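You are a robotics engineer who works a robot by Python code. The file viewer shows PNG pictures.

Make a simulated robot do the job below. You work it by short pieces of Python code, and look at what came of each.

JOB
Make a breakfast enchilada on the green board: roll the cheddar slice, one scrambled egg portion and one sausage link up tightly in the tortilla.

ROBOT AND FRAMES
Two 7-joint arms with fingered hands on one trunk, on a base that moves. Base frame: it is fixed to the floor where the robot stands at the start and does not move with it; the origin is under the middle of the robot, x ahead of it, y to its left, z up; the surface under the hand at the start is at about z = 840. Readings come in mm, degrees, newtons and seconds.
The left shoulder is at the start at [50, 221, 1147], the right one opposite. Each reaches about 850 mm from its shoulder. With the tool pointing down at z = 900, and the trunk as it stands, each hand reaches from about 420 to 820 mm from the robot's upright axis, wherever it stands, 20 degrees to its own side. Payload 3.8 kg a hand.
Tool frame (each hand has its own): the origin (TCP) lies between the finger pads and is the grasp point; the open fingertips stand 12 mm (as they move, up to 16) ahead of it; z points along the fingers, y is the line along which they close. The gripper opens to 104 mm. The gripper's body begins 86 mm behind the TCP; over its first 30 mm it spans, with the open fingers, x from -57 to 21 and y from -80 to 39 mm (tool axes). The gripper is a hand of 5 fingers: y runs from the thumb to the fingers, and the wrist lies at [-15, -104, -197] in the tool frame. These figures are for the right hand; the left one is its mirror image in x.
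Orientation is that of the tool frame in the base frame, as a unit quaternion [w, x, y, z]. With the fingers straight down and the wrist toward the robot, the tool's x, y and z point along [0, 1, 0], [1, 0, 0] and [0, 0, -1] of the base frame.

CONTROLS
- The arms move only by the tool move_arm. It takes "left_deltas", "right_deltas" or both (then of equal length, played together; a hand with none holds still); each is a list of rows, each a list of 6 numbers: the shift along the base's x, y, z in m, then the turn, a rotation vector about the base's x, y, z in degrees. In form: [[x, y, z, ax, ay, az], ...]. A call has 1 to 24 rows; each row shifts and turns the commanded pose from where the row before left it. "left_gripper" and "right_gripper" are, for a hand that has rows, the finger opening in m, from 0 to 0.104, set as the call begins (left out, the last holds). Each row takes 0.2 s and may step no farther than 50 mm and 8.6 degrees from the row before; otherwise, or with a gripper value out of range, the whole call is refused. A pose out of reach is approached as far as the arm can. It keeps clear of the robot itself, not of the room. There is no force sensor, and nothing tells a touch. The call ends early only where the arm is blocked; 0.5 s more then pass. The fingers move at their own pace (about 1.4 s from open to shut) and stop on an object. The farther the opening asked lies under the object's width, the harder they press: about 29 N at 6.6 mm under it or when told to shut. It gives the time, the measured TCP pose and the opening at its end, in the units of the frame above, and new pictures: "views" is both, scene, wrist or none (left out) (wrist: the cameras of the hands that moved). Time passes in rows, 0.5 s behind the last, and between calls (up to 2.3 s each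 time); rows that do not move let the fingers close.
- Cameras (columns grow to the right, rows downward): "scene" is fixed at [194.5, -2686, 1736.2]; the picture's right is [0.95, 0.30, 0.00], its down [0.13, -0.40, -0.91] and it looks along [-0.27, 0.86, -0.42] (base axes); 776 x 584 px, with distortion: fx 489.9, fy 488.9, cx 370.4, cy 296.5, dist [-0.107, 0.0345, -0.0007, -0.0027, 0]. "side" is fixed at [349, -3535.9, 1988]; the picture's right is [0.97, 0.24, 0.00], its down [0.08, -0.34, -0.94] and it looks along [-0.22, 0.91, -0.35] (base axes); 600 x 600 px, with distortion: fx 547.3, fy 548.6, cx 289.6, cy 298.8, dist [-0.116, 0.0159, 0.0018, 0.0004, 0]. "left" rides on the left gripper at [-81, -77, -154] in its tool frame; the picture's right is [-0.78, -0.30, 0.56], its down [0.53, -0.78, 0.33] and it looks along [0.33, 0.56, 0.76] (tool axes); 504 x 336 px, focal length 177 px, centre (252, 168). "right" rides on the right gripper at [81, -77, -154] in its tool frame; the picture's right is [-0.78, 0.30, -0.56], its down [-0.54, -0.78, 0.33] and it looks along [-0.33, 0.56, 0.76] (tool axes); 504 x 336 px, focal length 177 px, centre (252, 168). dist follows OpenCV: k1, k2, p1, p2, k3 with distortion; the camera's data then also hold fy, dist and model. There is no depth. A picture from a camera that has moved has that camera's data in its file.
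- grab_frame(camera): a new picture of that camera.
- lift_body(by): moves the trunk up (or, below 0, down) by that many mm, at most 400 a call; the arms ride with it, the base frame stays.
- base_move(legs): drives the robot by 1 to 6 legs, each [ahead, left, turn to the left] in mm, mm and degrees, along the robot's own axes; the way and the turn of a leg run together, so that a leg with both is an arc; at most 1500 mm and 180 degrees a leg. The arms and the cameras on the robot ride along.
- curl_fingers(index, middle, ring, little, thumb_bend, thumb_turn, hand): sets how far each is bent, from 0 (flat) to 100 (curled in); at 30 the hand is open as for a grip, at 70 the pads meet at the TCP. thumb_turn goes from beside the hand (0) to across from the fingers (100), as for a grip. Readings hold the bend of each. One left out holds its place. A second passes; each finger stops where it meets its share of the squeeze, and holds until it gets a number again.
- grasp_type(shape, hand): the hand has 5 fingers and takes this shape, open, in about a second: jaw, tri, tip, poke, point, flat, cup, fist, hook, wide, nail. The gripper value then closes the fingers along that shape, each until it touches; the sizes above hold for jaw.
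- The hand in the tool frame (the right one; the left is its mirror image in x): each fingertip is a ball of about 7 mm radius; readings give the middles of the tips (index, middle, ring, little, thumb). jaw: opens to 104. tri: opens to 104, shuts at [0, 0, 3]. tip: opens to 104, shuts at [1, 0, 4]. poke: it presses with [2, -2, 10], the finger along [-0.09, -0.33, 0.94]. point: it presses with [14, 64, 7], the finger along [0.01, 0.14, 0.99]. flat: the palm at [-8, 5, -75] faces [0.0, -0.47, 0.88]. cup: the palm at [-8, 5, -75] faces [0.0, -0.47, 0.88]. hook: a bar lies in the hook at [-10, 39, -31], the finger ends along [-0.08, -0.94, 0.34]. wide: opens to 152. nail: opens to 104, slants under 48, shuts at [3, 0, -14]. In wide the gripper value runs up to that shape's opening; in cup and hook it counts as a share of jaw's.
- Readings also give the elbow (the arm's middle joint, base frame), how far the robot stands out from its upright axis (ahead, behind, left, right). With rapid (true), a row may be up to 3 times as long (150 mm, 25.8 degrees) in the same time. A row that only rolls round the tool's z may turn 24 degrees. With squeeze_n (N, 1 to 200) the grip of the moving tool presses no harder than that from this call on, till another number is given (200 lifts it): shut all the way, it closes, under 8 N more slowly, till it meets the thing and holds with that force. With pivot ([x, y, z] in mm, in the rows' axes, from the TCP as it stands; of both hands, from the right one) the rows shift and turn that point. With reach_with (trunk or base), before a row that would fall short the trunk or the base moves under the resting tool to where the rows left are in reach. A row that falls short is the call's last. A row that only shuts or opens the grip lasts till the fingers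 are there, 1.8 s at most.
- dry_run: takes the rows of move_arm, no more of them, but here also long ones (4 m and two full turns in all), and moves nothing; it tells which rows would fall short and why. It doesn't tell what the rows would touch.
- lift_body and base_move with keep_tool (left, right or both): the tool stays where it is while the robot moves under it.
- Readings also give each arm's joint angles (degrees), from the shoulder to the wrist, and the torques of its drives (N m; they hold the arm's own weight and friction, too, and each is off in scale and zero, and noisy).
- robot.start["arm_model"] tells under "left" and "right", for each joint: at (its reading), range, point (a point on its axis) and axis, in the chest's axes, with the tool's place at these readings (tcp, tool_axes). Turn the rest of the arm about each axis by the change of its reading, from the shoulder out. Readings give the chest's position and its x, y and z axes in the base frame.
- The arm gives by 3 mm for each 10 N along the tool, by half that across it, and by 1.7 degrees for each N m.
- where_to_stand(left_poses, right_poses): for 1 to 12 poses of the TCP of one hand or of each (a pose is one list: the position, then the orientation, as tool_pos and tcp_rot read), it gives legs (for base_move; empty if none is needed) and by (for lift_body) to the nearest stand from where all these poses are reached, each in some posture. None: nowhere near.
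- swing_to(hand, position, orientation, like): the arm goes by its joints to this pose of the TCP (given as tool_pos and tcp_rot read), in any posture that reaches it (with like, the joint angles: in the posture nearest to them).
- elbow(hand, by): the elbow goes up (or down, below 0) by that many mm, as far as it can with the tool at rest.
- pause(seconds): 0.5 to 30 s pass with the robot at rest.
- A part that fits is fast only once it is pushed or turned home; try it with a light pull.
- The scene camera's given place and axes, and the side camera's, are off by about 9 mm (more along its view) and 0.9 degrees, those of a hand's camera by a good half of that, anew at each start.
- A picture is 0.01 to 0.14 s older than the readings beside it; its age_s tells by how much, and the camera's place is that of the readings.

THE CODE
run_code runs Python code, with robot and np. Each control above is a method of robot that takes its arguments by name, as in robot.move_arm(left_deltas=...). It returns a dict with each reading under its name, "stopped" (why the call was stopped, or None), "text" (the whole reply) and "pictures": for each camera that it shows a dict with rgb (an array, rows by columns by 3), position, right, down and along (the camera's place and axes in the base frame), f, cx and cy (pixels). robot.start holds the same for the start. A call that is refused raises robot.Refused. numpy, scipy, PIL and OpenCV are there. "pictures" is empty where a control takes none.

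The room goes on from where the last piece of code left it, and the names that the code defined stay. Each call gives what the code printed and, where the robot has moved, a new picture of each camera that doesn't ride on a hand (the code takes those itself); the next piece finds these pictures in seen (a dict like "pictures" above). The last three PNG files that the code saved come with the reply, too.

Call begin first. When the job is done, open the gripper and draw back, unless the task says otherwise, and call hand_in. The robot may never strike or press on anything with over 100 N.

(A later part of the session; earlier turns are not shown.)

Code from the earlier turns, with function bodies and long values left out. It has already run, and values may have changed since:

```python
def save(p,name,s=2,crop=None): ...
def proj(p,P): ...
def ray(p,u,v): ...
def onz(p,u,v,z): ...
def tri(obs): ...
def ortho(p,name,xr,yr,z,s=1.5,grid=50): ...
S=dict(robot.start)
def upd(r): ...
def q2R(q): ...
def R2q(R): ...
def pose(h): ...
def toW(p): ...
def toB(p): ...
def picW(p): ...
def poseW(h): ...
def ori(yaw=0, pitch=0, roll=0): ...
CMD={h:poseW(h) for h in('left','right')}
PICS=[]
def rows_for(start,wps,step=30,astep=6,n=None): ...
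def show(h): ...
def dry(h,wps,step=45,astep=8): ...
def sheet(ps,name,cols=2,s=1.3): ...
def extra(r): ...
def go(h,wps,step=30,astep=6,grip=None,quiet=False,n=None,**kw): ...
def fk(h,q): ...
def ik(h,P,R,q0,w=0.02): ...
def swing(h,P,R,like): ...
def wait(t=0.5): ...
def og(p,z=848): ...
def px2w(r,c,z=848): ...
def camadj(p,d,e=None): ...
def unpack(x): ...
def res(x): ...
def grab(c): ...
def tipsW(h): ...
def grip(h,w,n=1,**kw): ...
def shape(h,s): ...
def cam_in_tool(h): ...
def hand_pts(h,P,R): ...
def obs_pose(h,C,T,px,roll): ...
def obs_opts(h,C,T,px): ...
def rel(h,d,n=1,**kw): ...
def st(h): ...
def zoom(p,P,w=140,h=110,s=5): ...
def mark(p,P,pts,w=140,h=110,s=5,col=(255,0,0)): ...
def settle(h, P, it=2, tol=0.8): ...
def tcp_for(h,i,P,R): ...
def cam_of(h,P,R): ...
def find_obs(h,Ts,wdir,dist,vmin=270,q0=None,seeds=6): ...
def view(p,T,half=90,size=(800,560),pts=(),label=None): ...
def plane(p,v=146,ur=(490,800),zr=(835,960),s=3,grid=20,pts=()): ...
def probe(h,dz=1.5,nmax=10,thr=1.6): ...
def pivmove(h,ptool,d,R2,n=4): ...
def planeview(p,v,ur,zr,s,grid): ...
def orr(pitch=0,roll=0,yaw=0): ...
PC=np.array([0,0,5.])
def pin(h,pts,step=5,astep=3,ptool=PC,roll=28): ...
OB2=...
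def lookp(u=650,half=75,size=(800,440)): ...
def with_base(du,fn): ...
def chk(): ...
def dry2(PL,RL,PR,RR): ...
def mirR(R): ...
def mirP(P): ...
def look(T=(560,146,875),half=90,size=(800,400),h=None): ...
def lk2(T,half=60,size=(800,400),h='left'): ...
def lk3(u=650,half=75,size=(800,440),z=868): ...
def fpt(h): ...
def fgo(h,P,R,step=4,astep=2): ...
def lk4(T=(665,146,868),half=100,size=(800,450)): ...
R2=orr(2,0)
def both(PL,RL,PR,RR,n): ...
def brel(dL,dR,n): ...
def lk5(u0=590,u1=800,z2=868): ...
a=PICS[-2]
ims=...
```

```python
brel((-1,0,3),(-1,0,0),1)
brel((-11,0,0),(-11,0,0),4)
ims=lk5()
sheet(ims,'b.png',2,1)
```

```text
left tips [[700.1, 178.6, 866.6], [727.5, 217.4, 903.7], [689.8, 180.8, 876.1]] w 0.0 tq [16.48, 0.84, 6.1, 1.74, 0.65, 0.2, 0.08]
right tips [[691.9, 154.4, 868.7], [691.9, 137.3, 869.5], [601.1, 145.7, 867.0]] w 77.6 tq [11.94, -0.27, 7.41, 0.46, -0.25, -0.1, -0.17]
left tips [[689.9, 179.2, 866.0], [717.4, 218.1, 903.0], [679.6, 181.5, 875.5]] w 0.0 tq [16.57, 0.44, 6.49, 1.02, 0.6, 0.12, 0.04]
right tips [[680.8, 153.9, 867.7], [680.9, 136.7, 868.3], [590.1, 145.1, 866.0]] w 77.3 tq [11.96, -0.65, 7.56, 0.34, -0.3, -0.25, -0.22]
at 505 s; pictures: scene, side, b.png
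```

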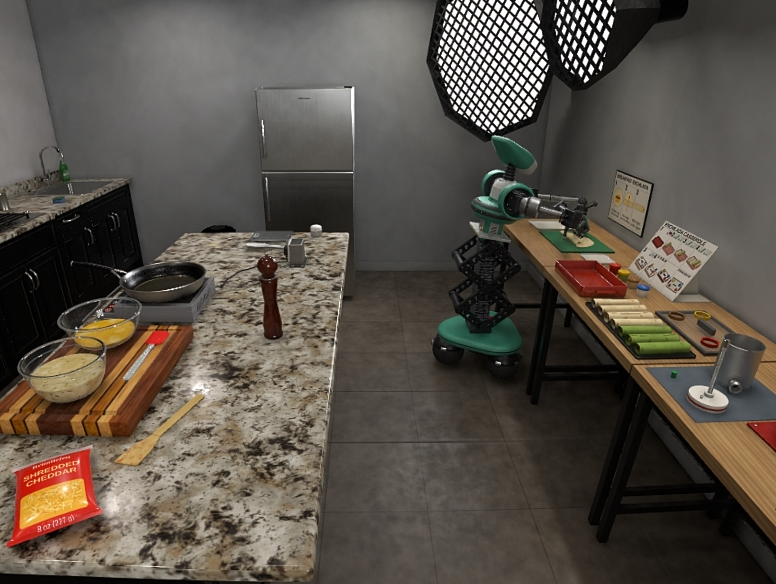

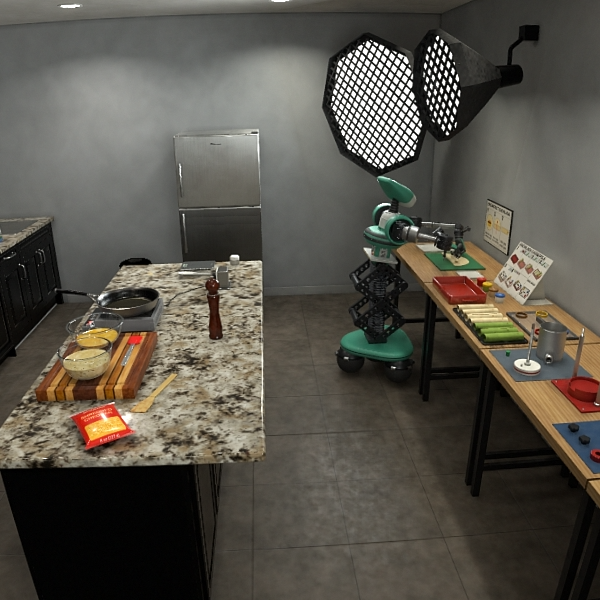

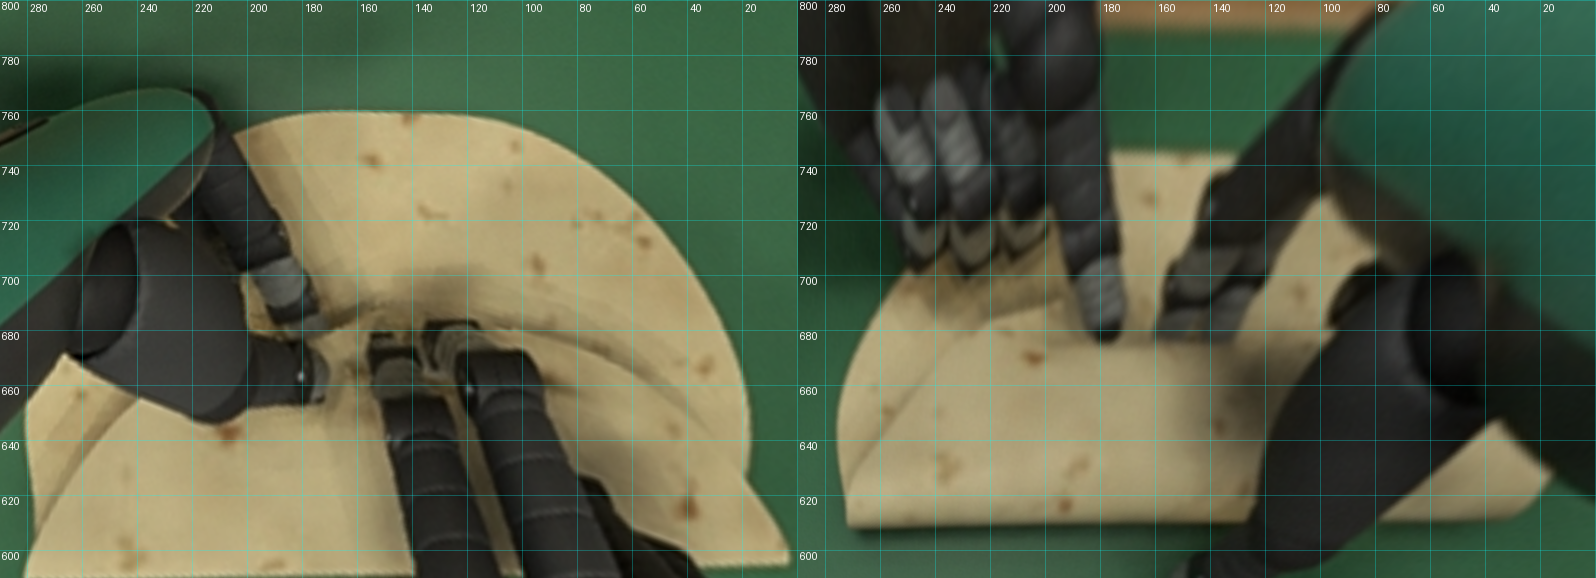

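```python
def cstep(h,w,Pf,R,sq=4,n=2):
    # change opening to w while keeping the two fingers at Pf
    f=fpt(h).copy(); f[1]=w/2+6.5
    rows,end=rows_for(CMD[h],[(np.array(Pf,float)-R.apply(f),R)],n=n)
    r=upd(robot.move_arm(**{h+'_deltas':rows+[[0]*6],h+'_gripper':w/1000},squeeze_n=sq)); ex=extra(r)
    if ex: print('EXTRA',ex)
    CMD[h]=end
    print(h,'tips',np.round(tipsW(h)[[0,1,4]],1).tolist(),'w',S[h+'_grip_width'],'tq',S[h+'_joint torques'])
Pf=(681,144,868.5)
cstep('right',69,Pf,orr(3,0))
cstep('right',62,Pf,orr(4,0))
ims=lk4((650,146,868))
cstep('right',56,Pf,orr(5,0))
cstep('right',50,Pf,orr(5,0))
ims+=lk4((650,146,868))
sheet(ims,'b.png',2,1)
```

```text
right tips [[679.3, 155.0, 867.9], [678.9, 136.4, 867.4], [596.7, 146.0, 864.5]] w 69.4 tq [12.82, -0.5, 8.36, -0.01, -0.83, -0.16, -0.16]
right tips [[681.1, 154.4, 867.7], [680.9, 137.1, 867.0], [603.9, 145.8, 862.0]] w 62.5 tq [13.31, 0.33, 8.54, 0.1, -0.84, -0.09, -0.15]
right tips [[680.8, 156.2, 867.6], [681.1, 138.5, 868.0], [609.9, 147.0, 862.6]] w 57.2 tq [13.69, -0.12, 8.65, -0.35, -1.06, -0.12, -0.14]
right tips [[684.1, 156.0, 867.1], [685.0, 138.2, 868.2], [612.7, 145.6, 863.1]] w 57.1 tq [14.58, -0.07, 9.46, -0.73, -1.31, -0.04, -0.14]
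at 510 s; pictures: scene, side, b.png
```

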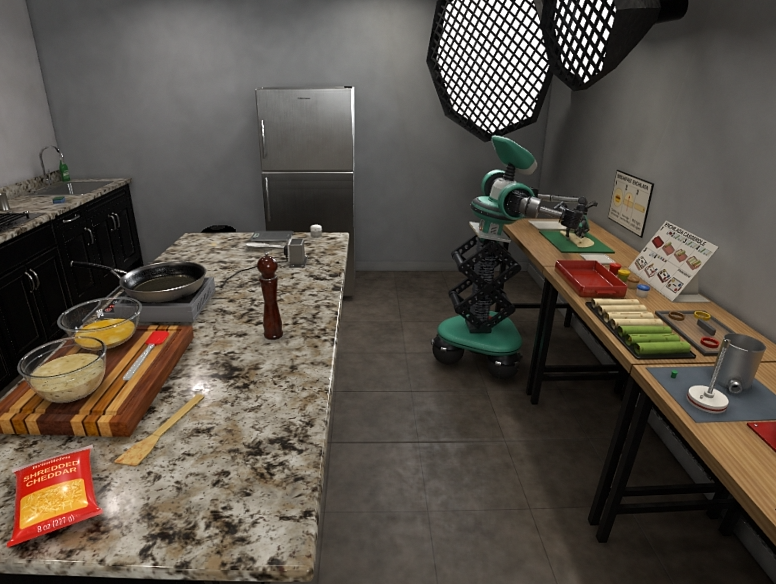

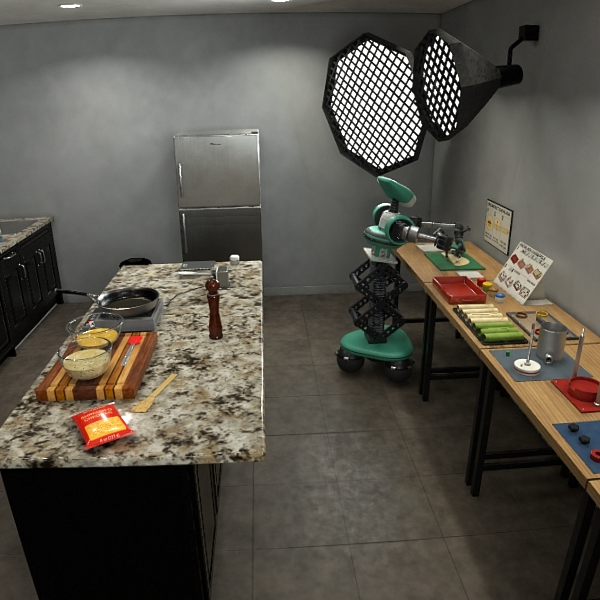

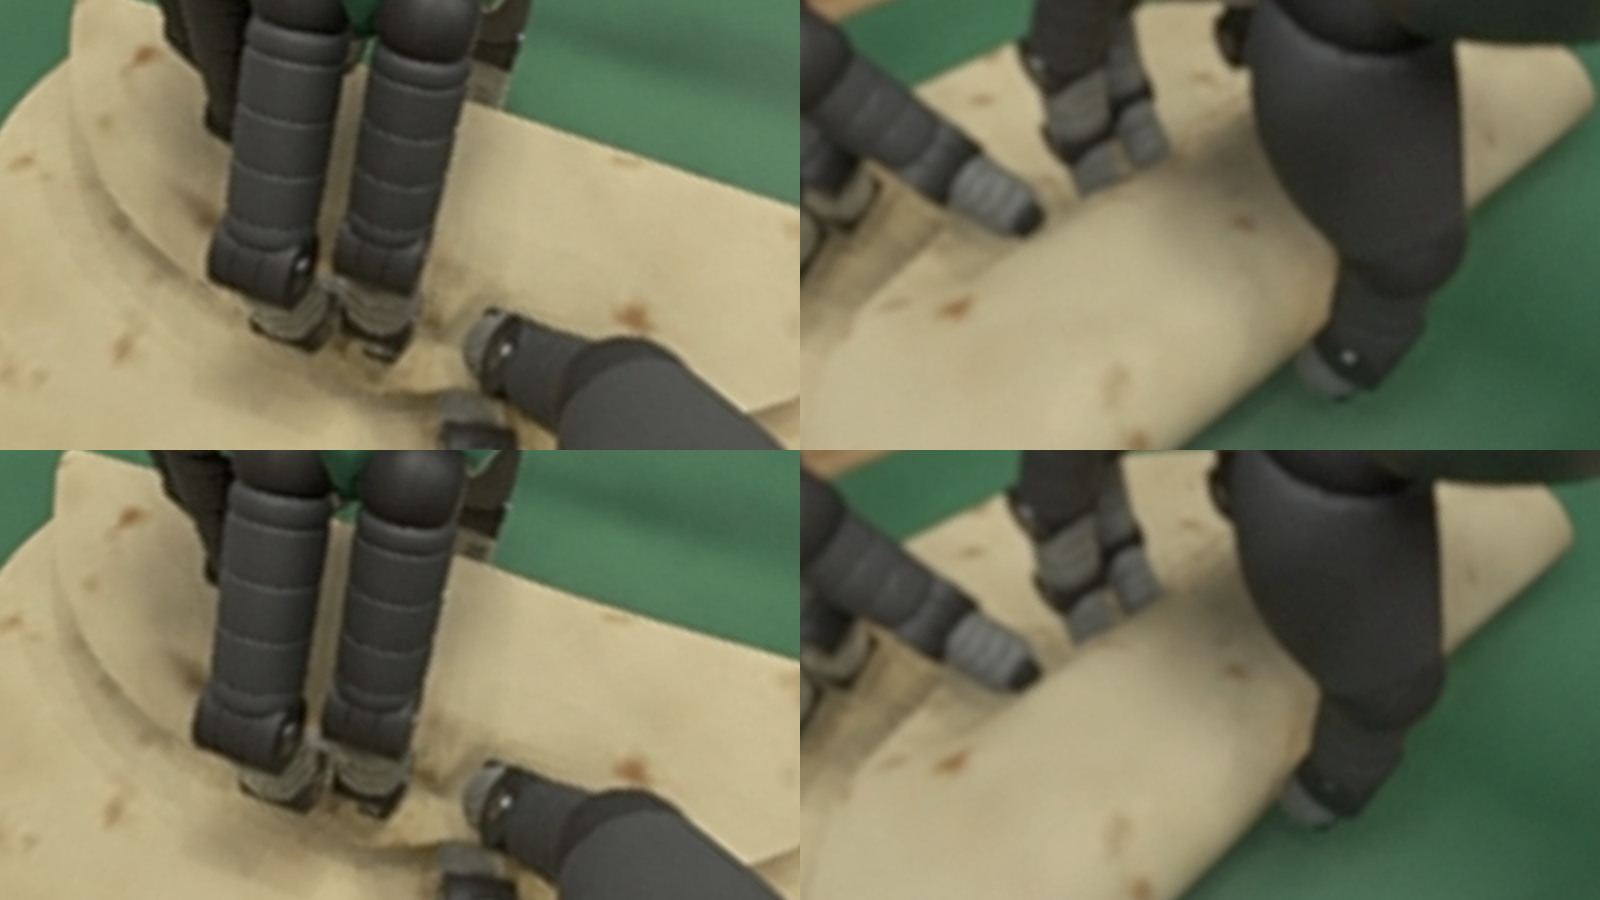

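```python
cstep('right',72,(686,144,868.5),orr(3,0),sq=6)
fgo('right',(690,143,884),orr(3,0),step=4)
P,R=poseW('left'); print(np.round(P+R.apply(PC),1))
pin('left',[(692,181,873,-48),(703,181,873,-48),(703,181,870,-48)],step=3,roll=-32)
ims=lk5()
ims+=[view(PICS[-2],(675,146,868),100,(800,577)),view(PICS[-1],(675,146,868),100,(800,577))]
sheet(ims,'b.png',2,1)
```

```text
right tips [[687.1, 154.9, 868.9], [686.9, 137.1, 869.2], [600.7, 146.0, 864.9]] w 74.4 tq [13.54, -0.07, 8.63, -0.14, -0.95, -0.13, -0.17]
right tips [[690.3, 154.4, 884.1], [690.1, 136.6, 884.4], [603.9, 145.5, 880.3]] w 74.6 tq [13.82, -0.24, 8.86, -0.45, -0.87, -0.13, -0.18]
[685.7 180.5 870.5]
pinch at [703.2 180.6 869.7] w 0.0 tq [16.15, 0.9, 5.76, 1.6, 0.45, 0.31, 0.14]
at 514 s; pictures: scene, side, b.png
```

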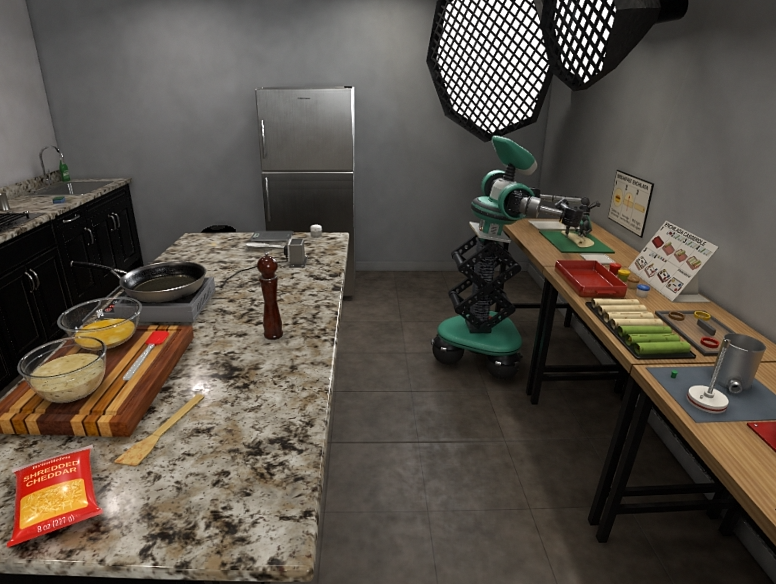

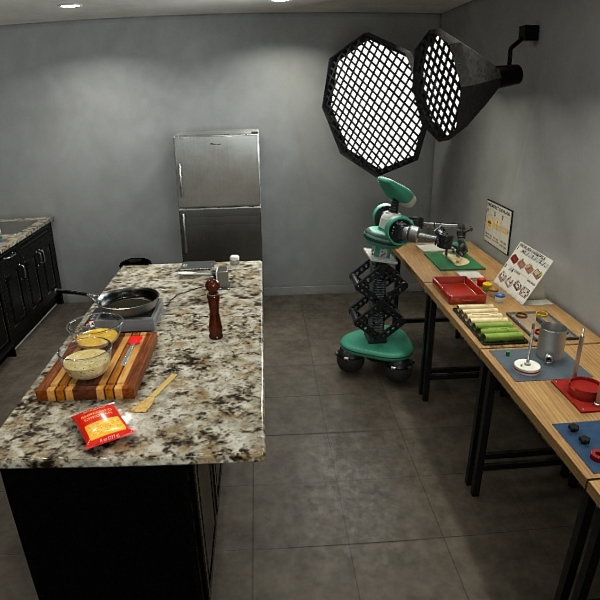

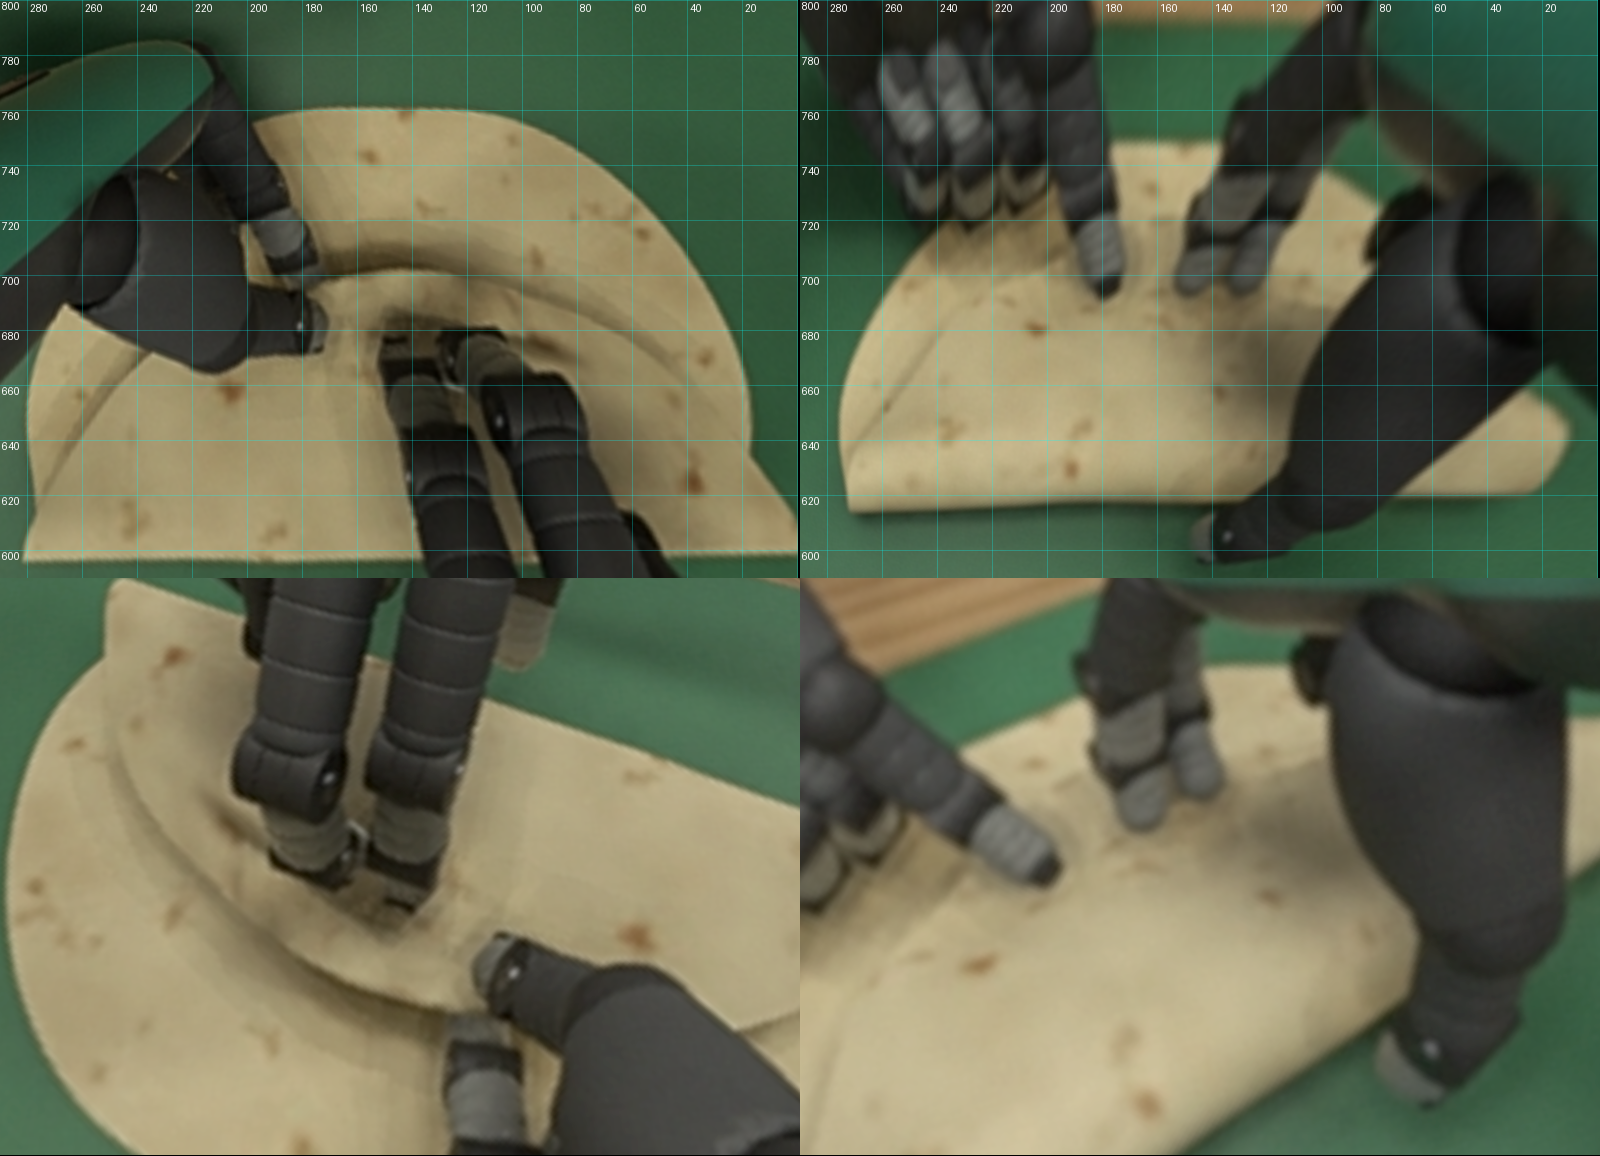

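```python
fgo('right',(689,145,876),orr(3,0),step=4)
brel((-1,0,-1),(0,0,-7.5),3)
ims=lk4((660,146,868))
Pf=(688,145,868.5)
cstep('right',66,Pf,orr(4,0))
cstep('right',59,Pf,orr(5,0))
cstep('right',52,(685,145,868.5),orr(5,0))
ims+=lk4((660,146,868))
sheet(ims,'b.png',2,1)
```

```text
right tips [[689.4, 155.5, 876.1], [689.2, 137.7, 876.5], [603.0, 146.6, 872.3]] w 74.6 tq [13.26, -0.56, 8.74, -0.31, -0.97, -0.01, -0.14]
left tips [[705.4, 179.6, 863.5], [732.7, 218.5, 900.6], [695.0, 181.8, 873.0]] w 0.0 tq [16.11, 1.2, 6.24, 1.2, 0.47, 0.19, 0.08]
right tips [[689.3, 156.9, 870.0], [690.1, 138.7, 869.4], [602.9, 148.0, 865.8]] w 74.6 tq [12.69, -0.44, 8.2, 0.08, -0.69, -0.13, -0.18]
right tips [[688.7, 156.5, 868.1], [689.3, 138.0, 868.3], [609.7, 146.9, 865.0]] w 66.1 tq [13.02, -0.55, 8.25, 0.3, -0.53, -0.14, -0.18]
right tips [[688.3, 155.2, 868.5], [688.9, 137.4, 869.0], [616.0, 146.4, 863.4]] w 57.5 tq [13.5, 0.17, 8.39, 0.11, -0.65, -0.24, -0.2]
right tips [[688.2, 156.8, 869.2], [688.2, 138.3, 870.0], [616.5, 147.1, 864.0]] w 56.7 tq [12.86, -0.76, 8.35, 0.12, -0.68, -0.01, -0.15]
at 519 s; pictures: scene, side, b.png
```

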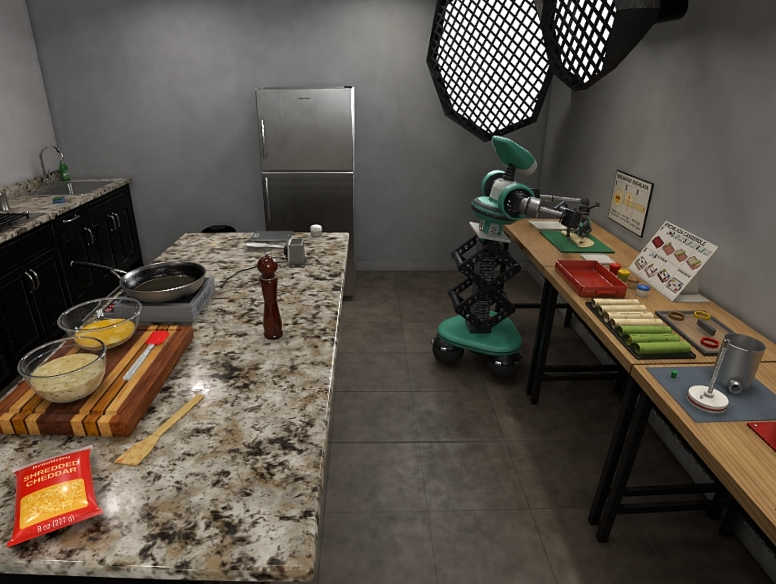

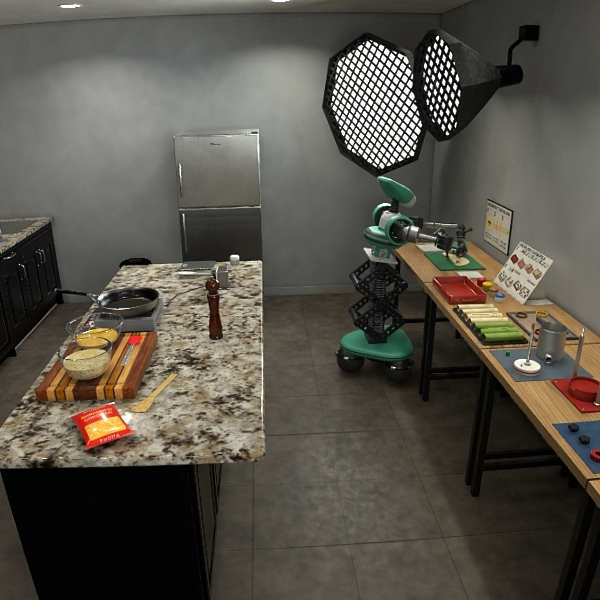

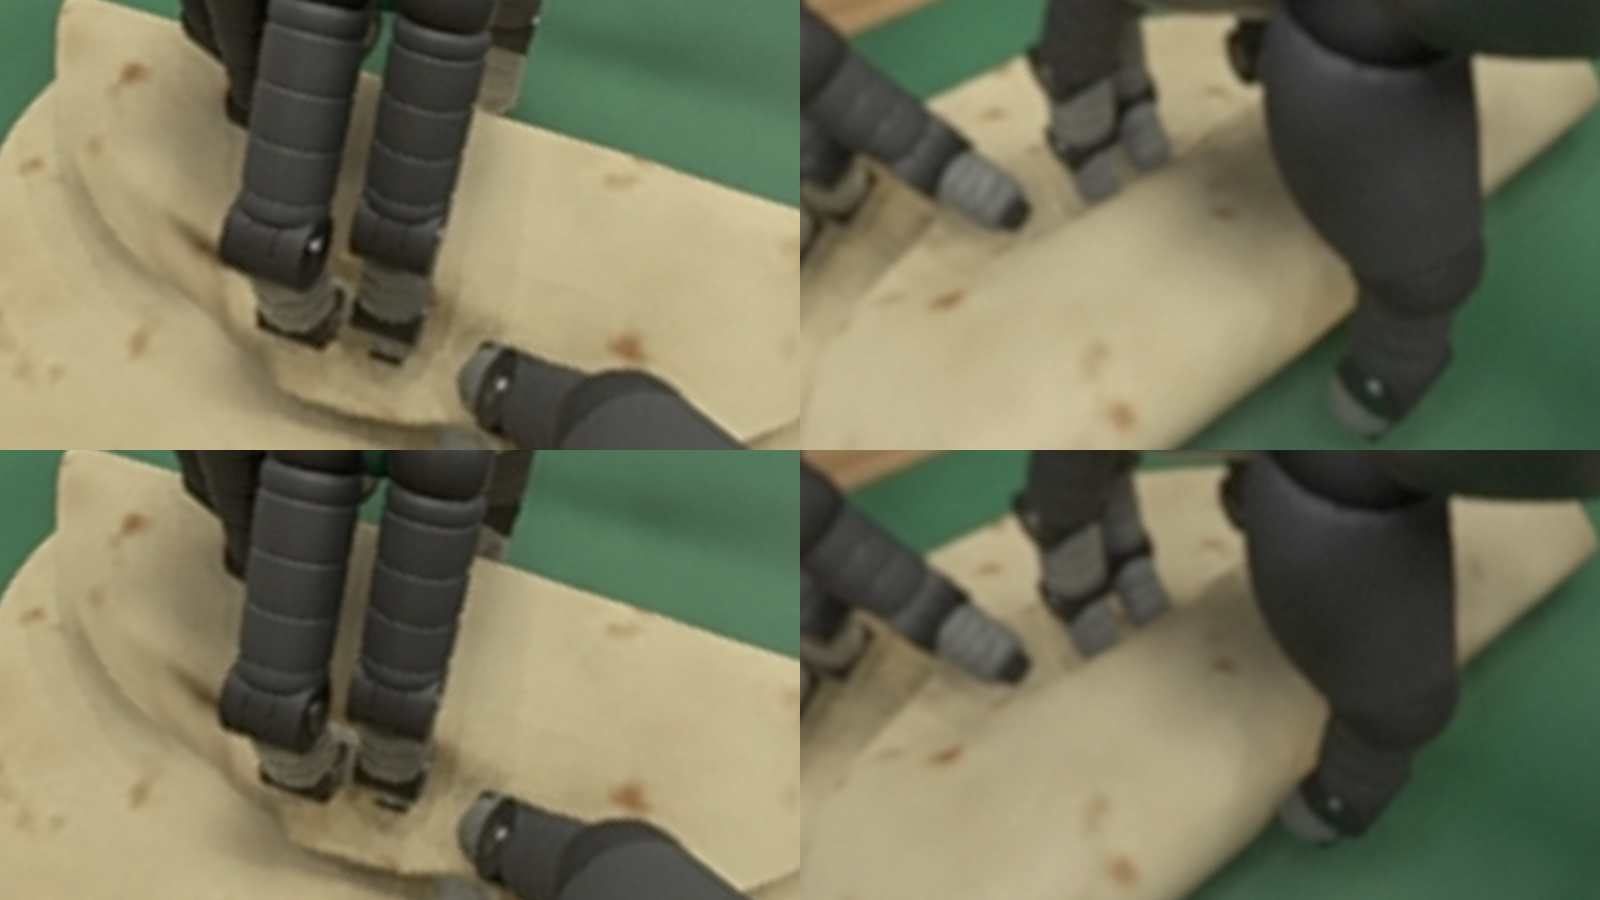

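```python
cstep('right',63,(689,145,868.5),orr(4,0),sq=6)
cstep('right',63,(689,145,865.5),orr(3.5,0),sq=6)
rel('right',(0.5,0,0))
grip('right',45,squeeze_n=6); st('right'); print(np.round(tipsW('right')[[0,1,4]],1))
ims=lk5()
ims+=[view(PICS[-2],(675,146,868),70,(800,577)),view(PICS[-1],(660,146,868),70,(800,577))]
sheet(ims,'b.png',2,1)
```

```text
right tips [[690.4, 155.9, 868.1], [690.8, 137.7, 868.9], [611.7, 146.4, 863.8]] w 64.4 tq [13.32, 0.51, 8.3, -0.22, -0.76, -0.18, -0.19]
right tips [[689.0, 156.7, 867.4], [689.4, 138.5, 868.3], [610.3, 147.1, 863.7]] w 64.6 tq [12.06, -0.09, 7.27, 0.3, -0.47, -0.24, -0.14]
cmd [651.3 144.8 867.1] pos [651.  146.2 868.1] w 57.0 tipz [859.6 859.7 916.9 922.2 855.9] tq [12.38, -0.85, 7.3, 0.51, -0.13, -0.31, -0.22]
[[686.1 155.5 866.6]
 [686.1 138.1 866.7]
 [614.1 145.8 862.9]]
at 522 s; pictures: scene, side, b.png
```

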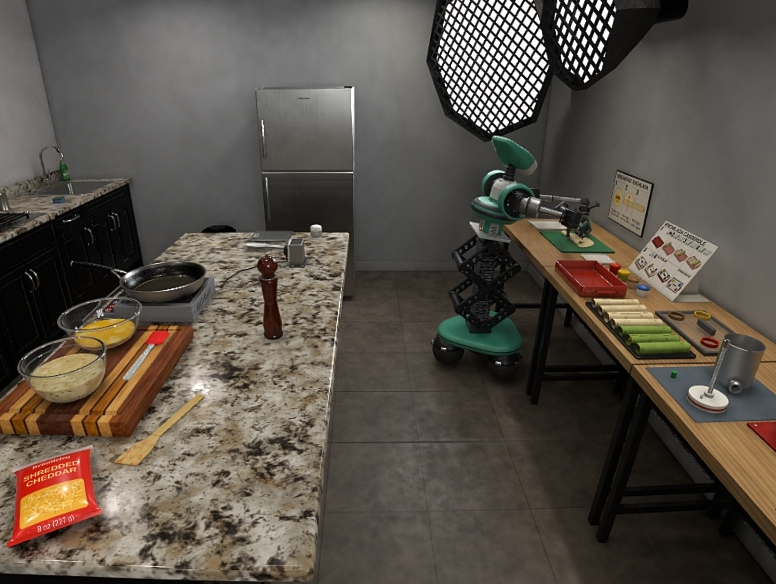

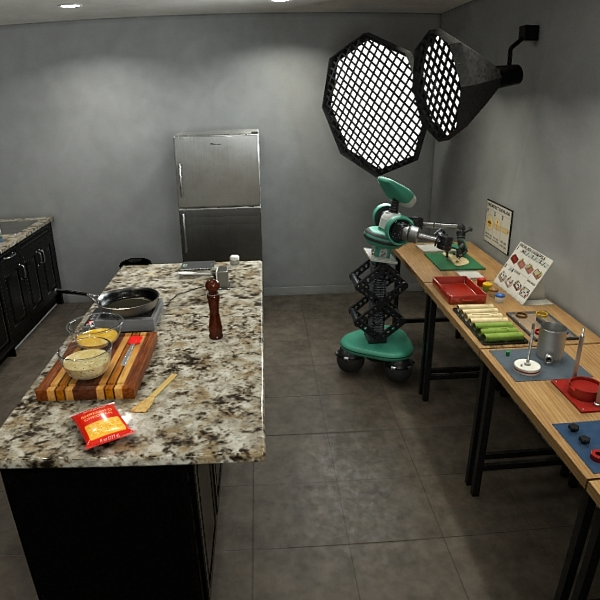

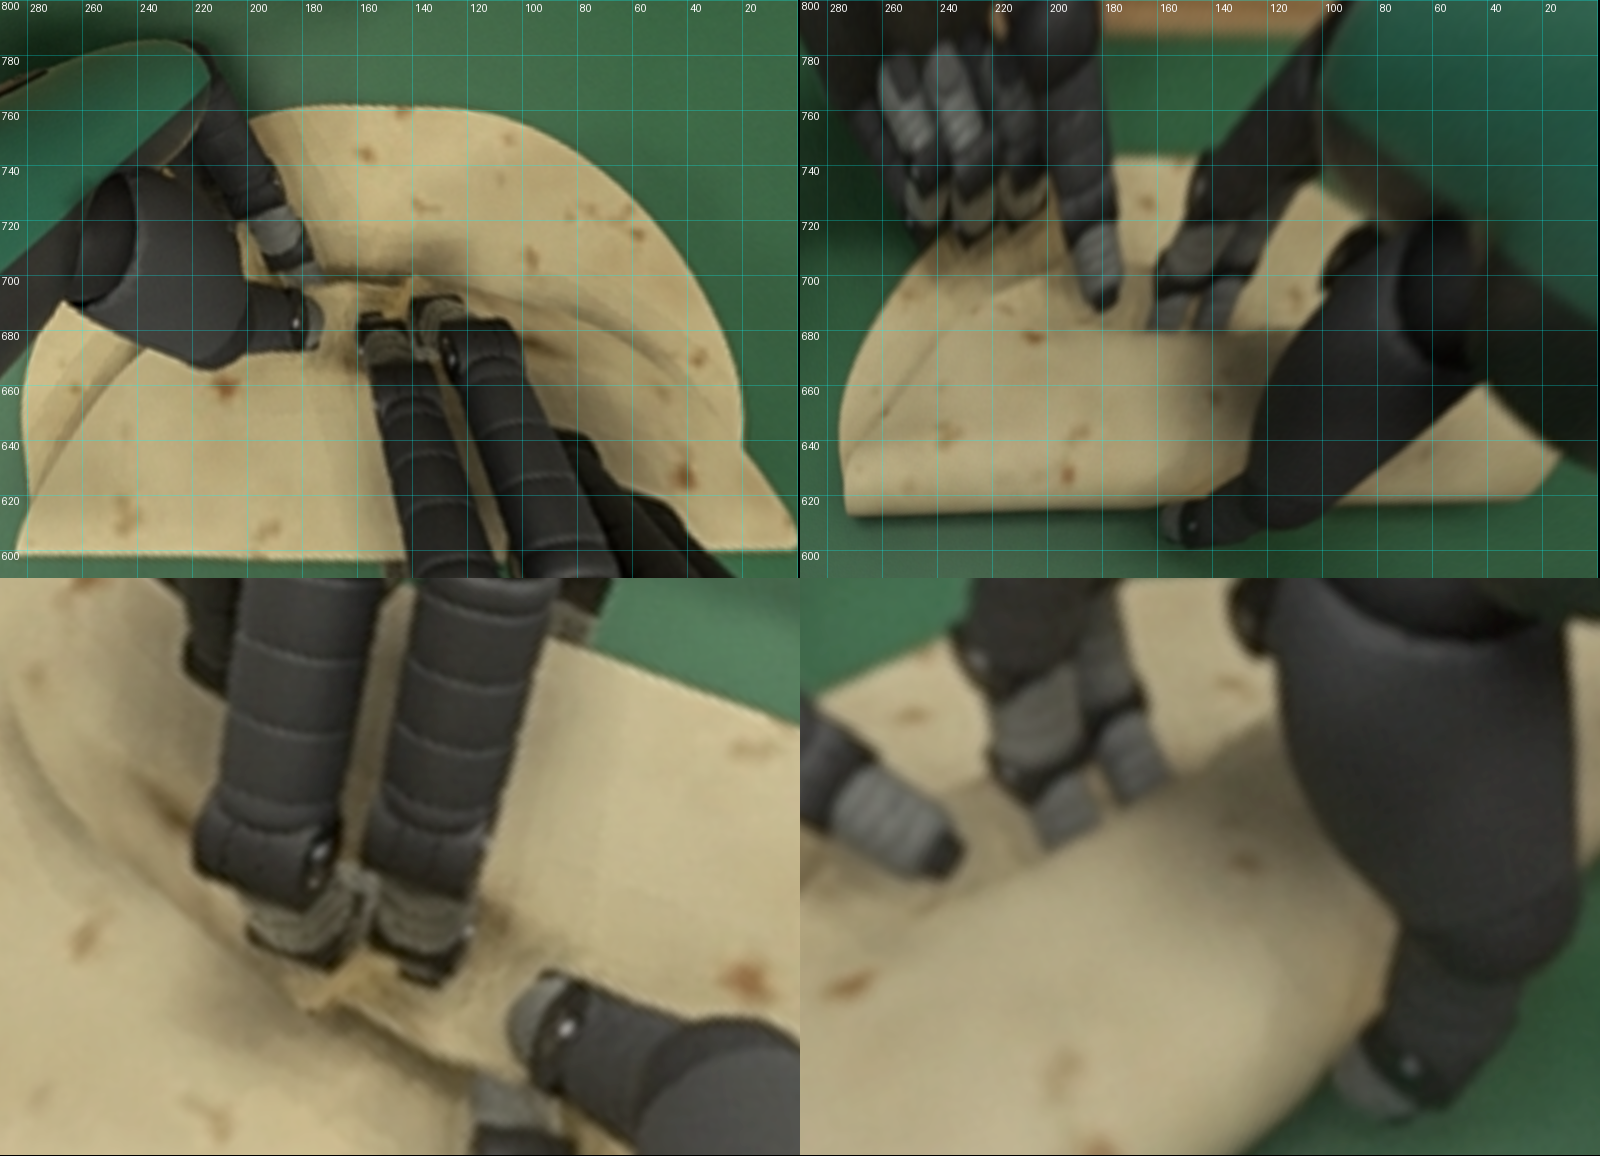

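```python
rel('left',(0,0,4))
grip('left',12,squeeze_n=10); print(np.round(tipsW('left')[[0,4]],1))
rel('left',(22,10,5),n=4)
rel('left',(10,25,30),n=3); st('left'); st('right')
ims=lk5()
ims+=[view(PICS[-2],(675,146,868),100,(800,577)),view(PICS[-1],(660,146,868),100,(800,577))]
sheet(ims,'b.png',2,1)
```

```text
[[711.1 179.4 861.7]
 [693.5 180.2 883.7]]
cmd [737.2 218.6 910.8] pos [737.7 218.7 908.3] w 11.3 tipz [889.9 928.4 928.1 929.  910.1] tq [17.54, 0.39, 5.03, 1.47, 0.65, 0.01, 0.04]
cmd [651.3 144.8 867.1] pos [650.5 146.3 868. ] w 55.3 tipz [859.1 859.9 926.1 930.3 856.2] tq [12.59, -0.13, 7.87, 0.04, -0.49, -0.18, -0.17]
at 526 s; pictures: scene, side, b.png
```

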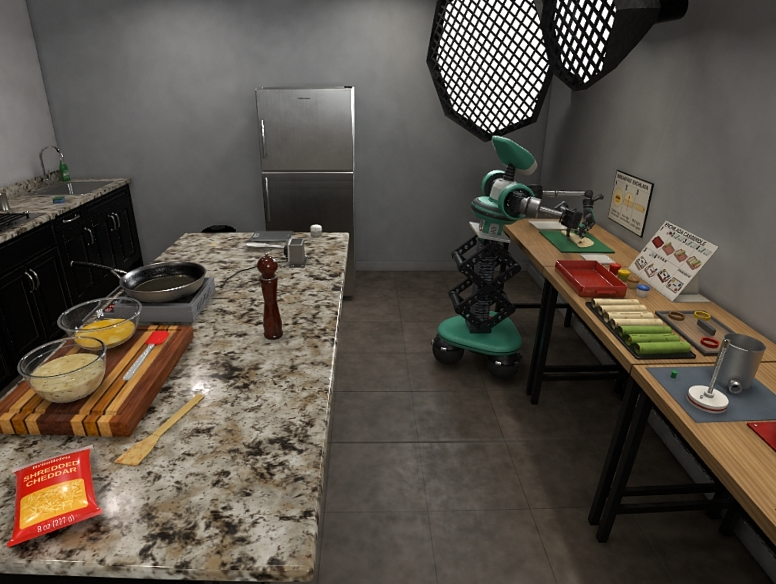

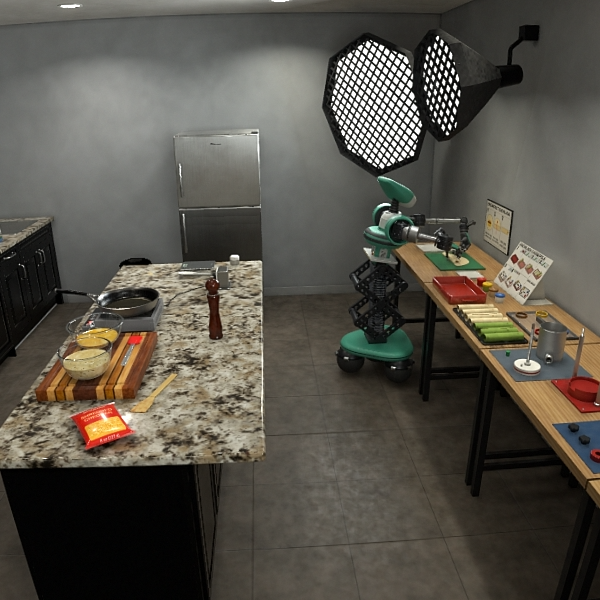

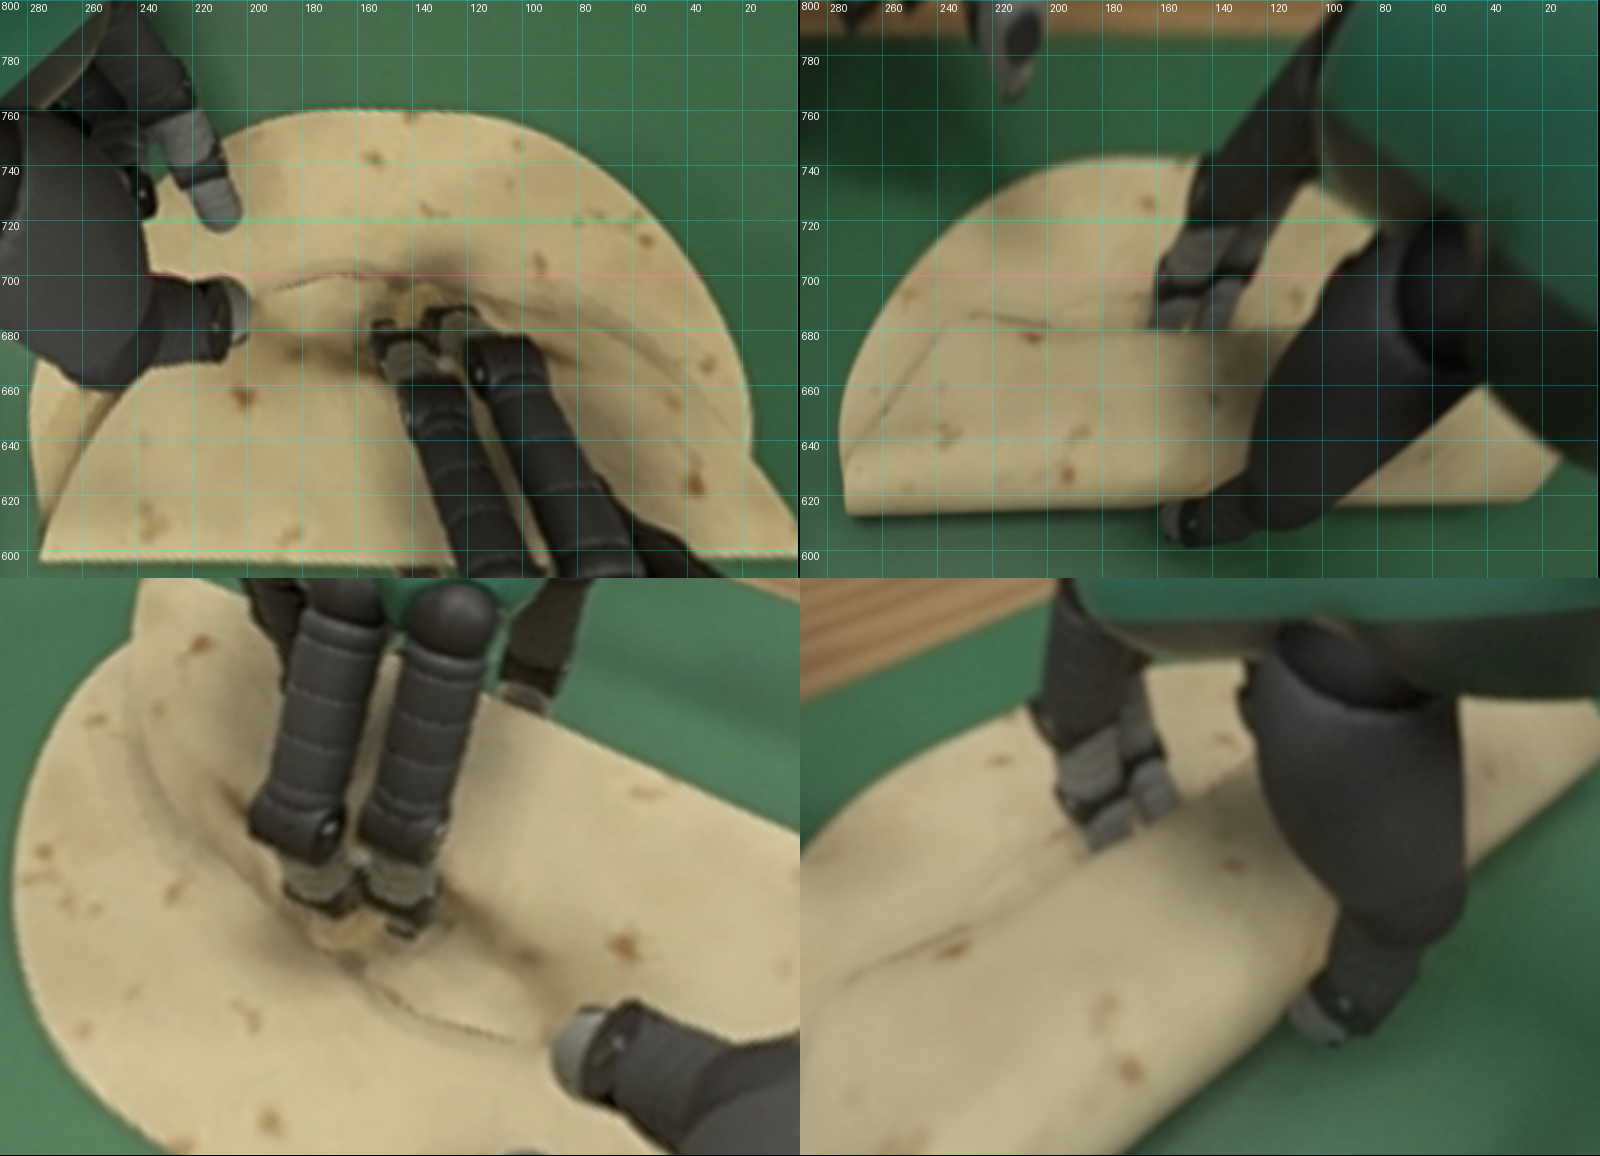

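```python
go('left',(np.array([750,280,960.]),orr(-40,-32)),step=20,astep=4)
shape('left','fist')
OBL=(np.array([765,305,903.]),OB2[1])
dry('left',[(np.array([765,305,950.]),OB2[1]),OBL])
for u in (620,640,660):
    for p in (-55,-62):
        print(u,p,end=' '); rows,_=rows_for(CMD['right'],[(np.array([u+5,146,890.]),orr(-25,0)),(np.array([u,146,895.]),orr(p,0))],n=1); print(robot.dry_run(right_deltas=rows)['text'][:150].split('\n')[0])
```

```text
left pos [750.1 279.  960. ] err [ 0.1 -1.  -0. ] rot err [ 0.2 -0.1 -0. ] grip 11.3 q [89.1, 30.0, -65.7, 56.0, 94.2, -89.3, 44.4] elb [ 466.  493. 1099.]
every row is in reach
left fingertips at the last pose, as now bent (base frame): [[598.0, 545.0, 932.0], [613.0, 551.0, 935.0], [621.0, 562.0, 943.0], [628.0, 570.0, 952.0], [613.0, 501.0, 917.0]]
620 -55 every row is in reach
620 -62 every row is in reach
640 -55 every row is in reach
640 -62 every row is in reach
660 -55 every row is in reach
660 -62 every row is in reach
at 529 s; pictures: scene, side
```

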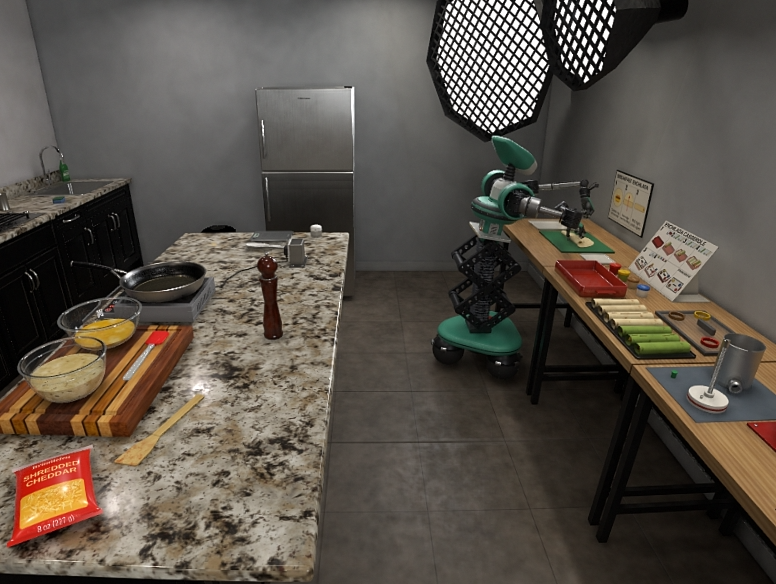

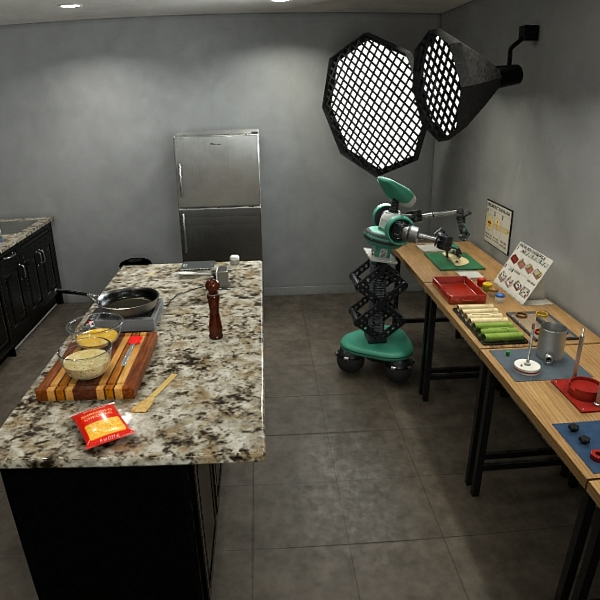

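```python
OBL=(np.array([776,305,900.]),OB2[1])
go('left',[(np.array([770,305,950.]),OB2[1]),OBL],step=20,astep=5)
def lk6(u=650,z=872,half=80,size=(800,480),v=150):
    a=grab('left');b=grab('right')
    return [view(a,(u,v,z),half,size,pts=b['tips'][[0,4]]),view(b,(u,v,z),120,size)]
ims=lk6()
sheet(ims,'b.png',2,1); sheet([PICS[-2],PICS[-1]],'a.png',2,1.6); st('right')
```

```text
left pos [775.1 303.4 897. ] err [-0.9 -1.6 -3. ] rot err [-0.3 -0.1  0.1] grip 96.0 q [50.3, 35.2, -29.6, 65.0, 125.2, -66.8, -110.8] elb [377. 524. 962.]
cmd [651.3 144.8 867.1] pos [651.3 145.6 868.2] w 55.2 tipz [859.3 859.5 926.4 930.6 856.4] tq [12.59, 0.01, 7.89, -0.1, -0.62, -0.09, -0.17]
at 536 s; pictures: scene, side, b.png, a.png
```

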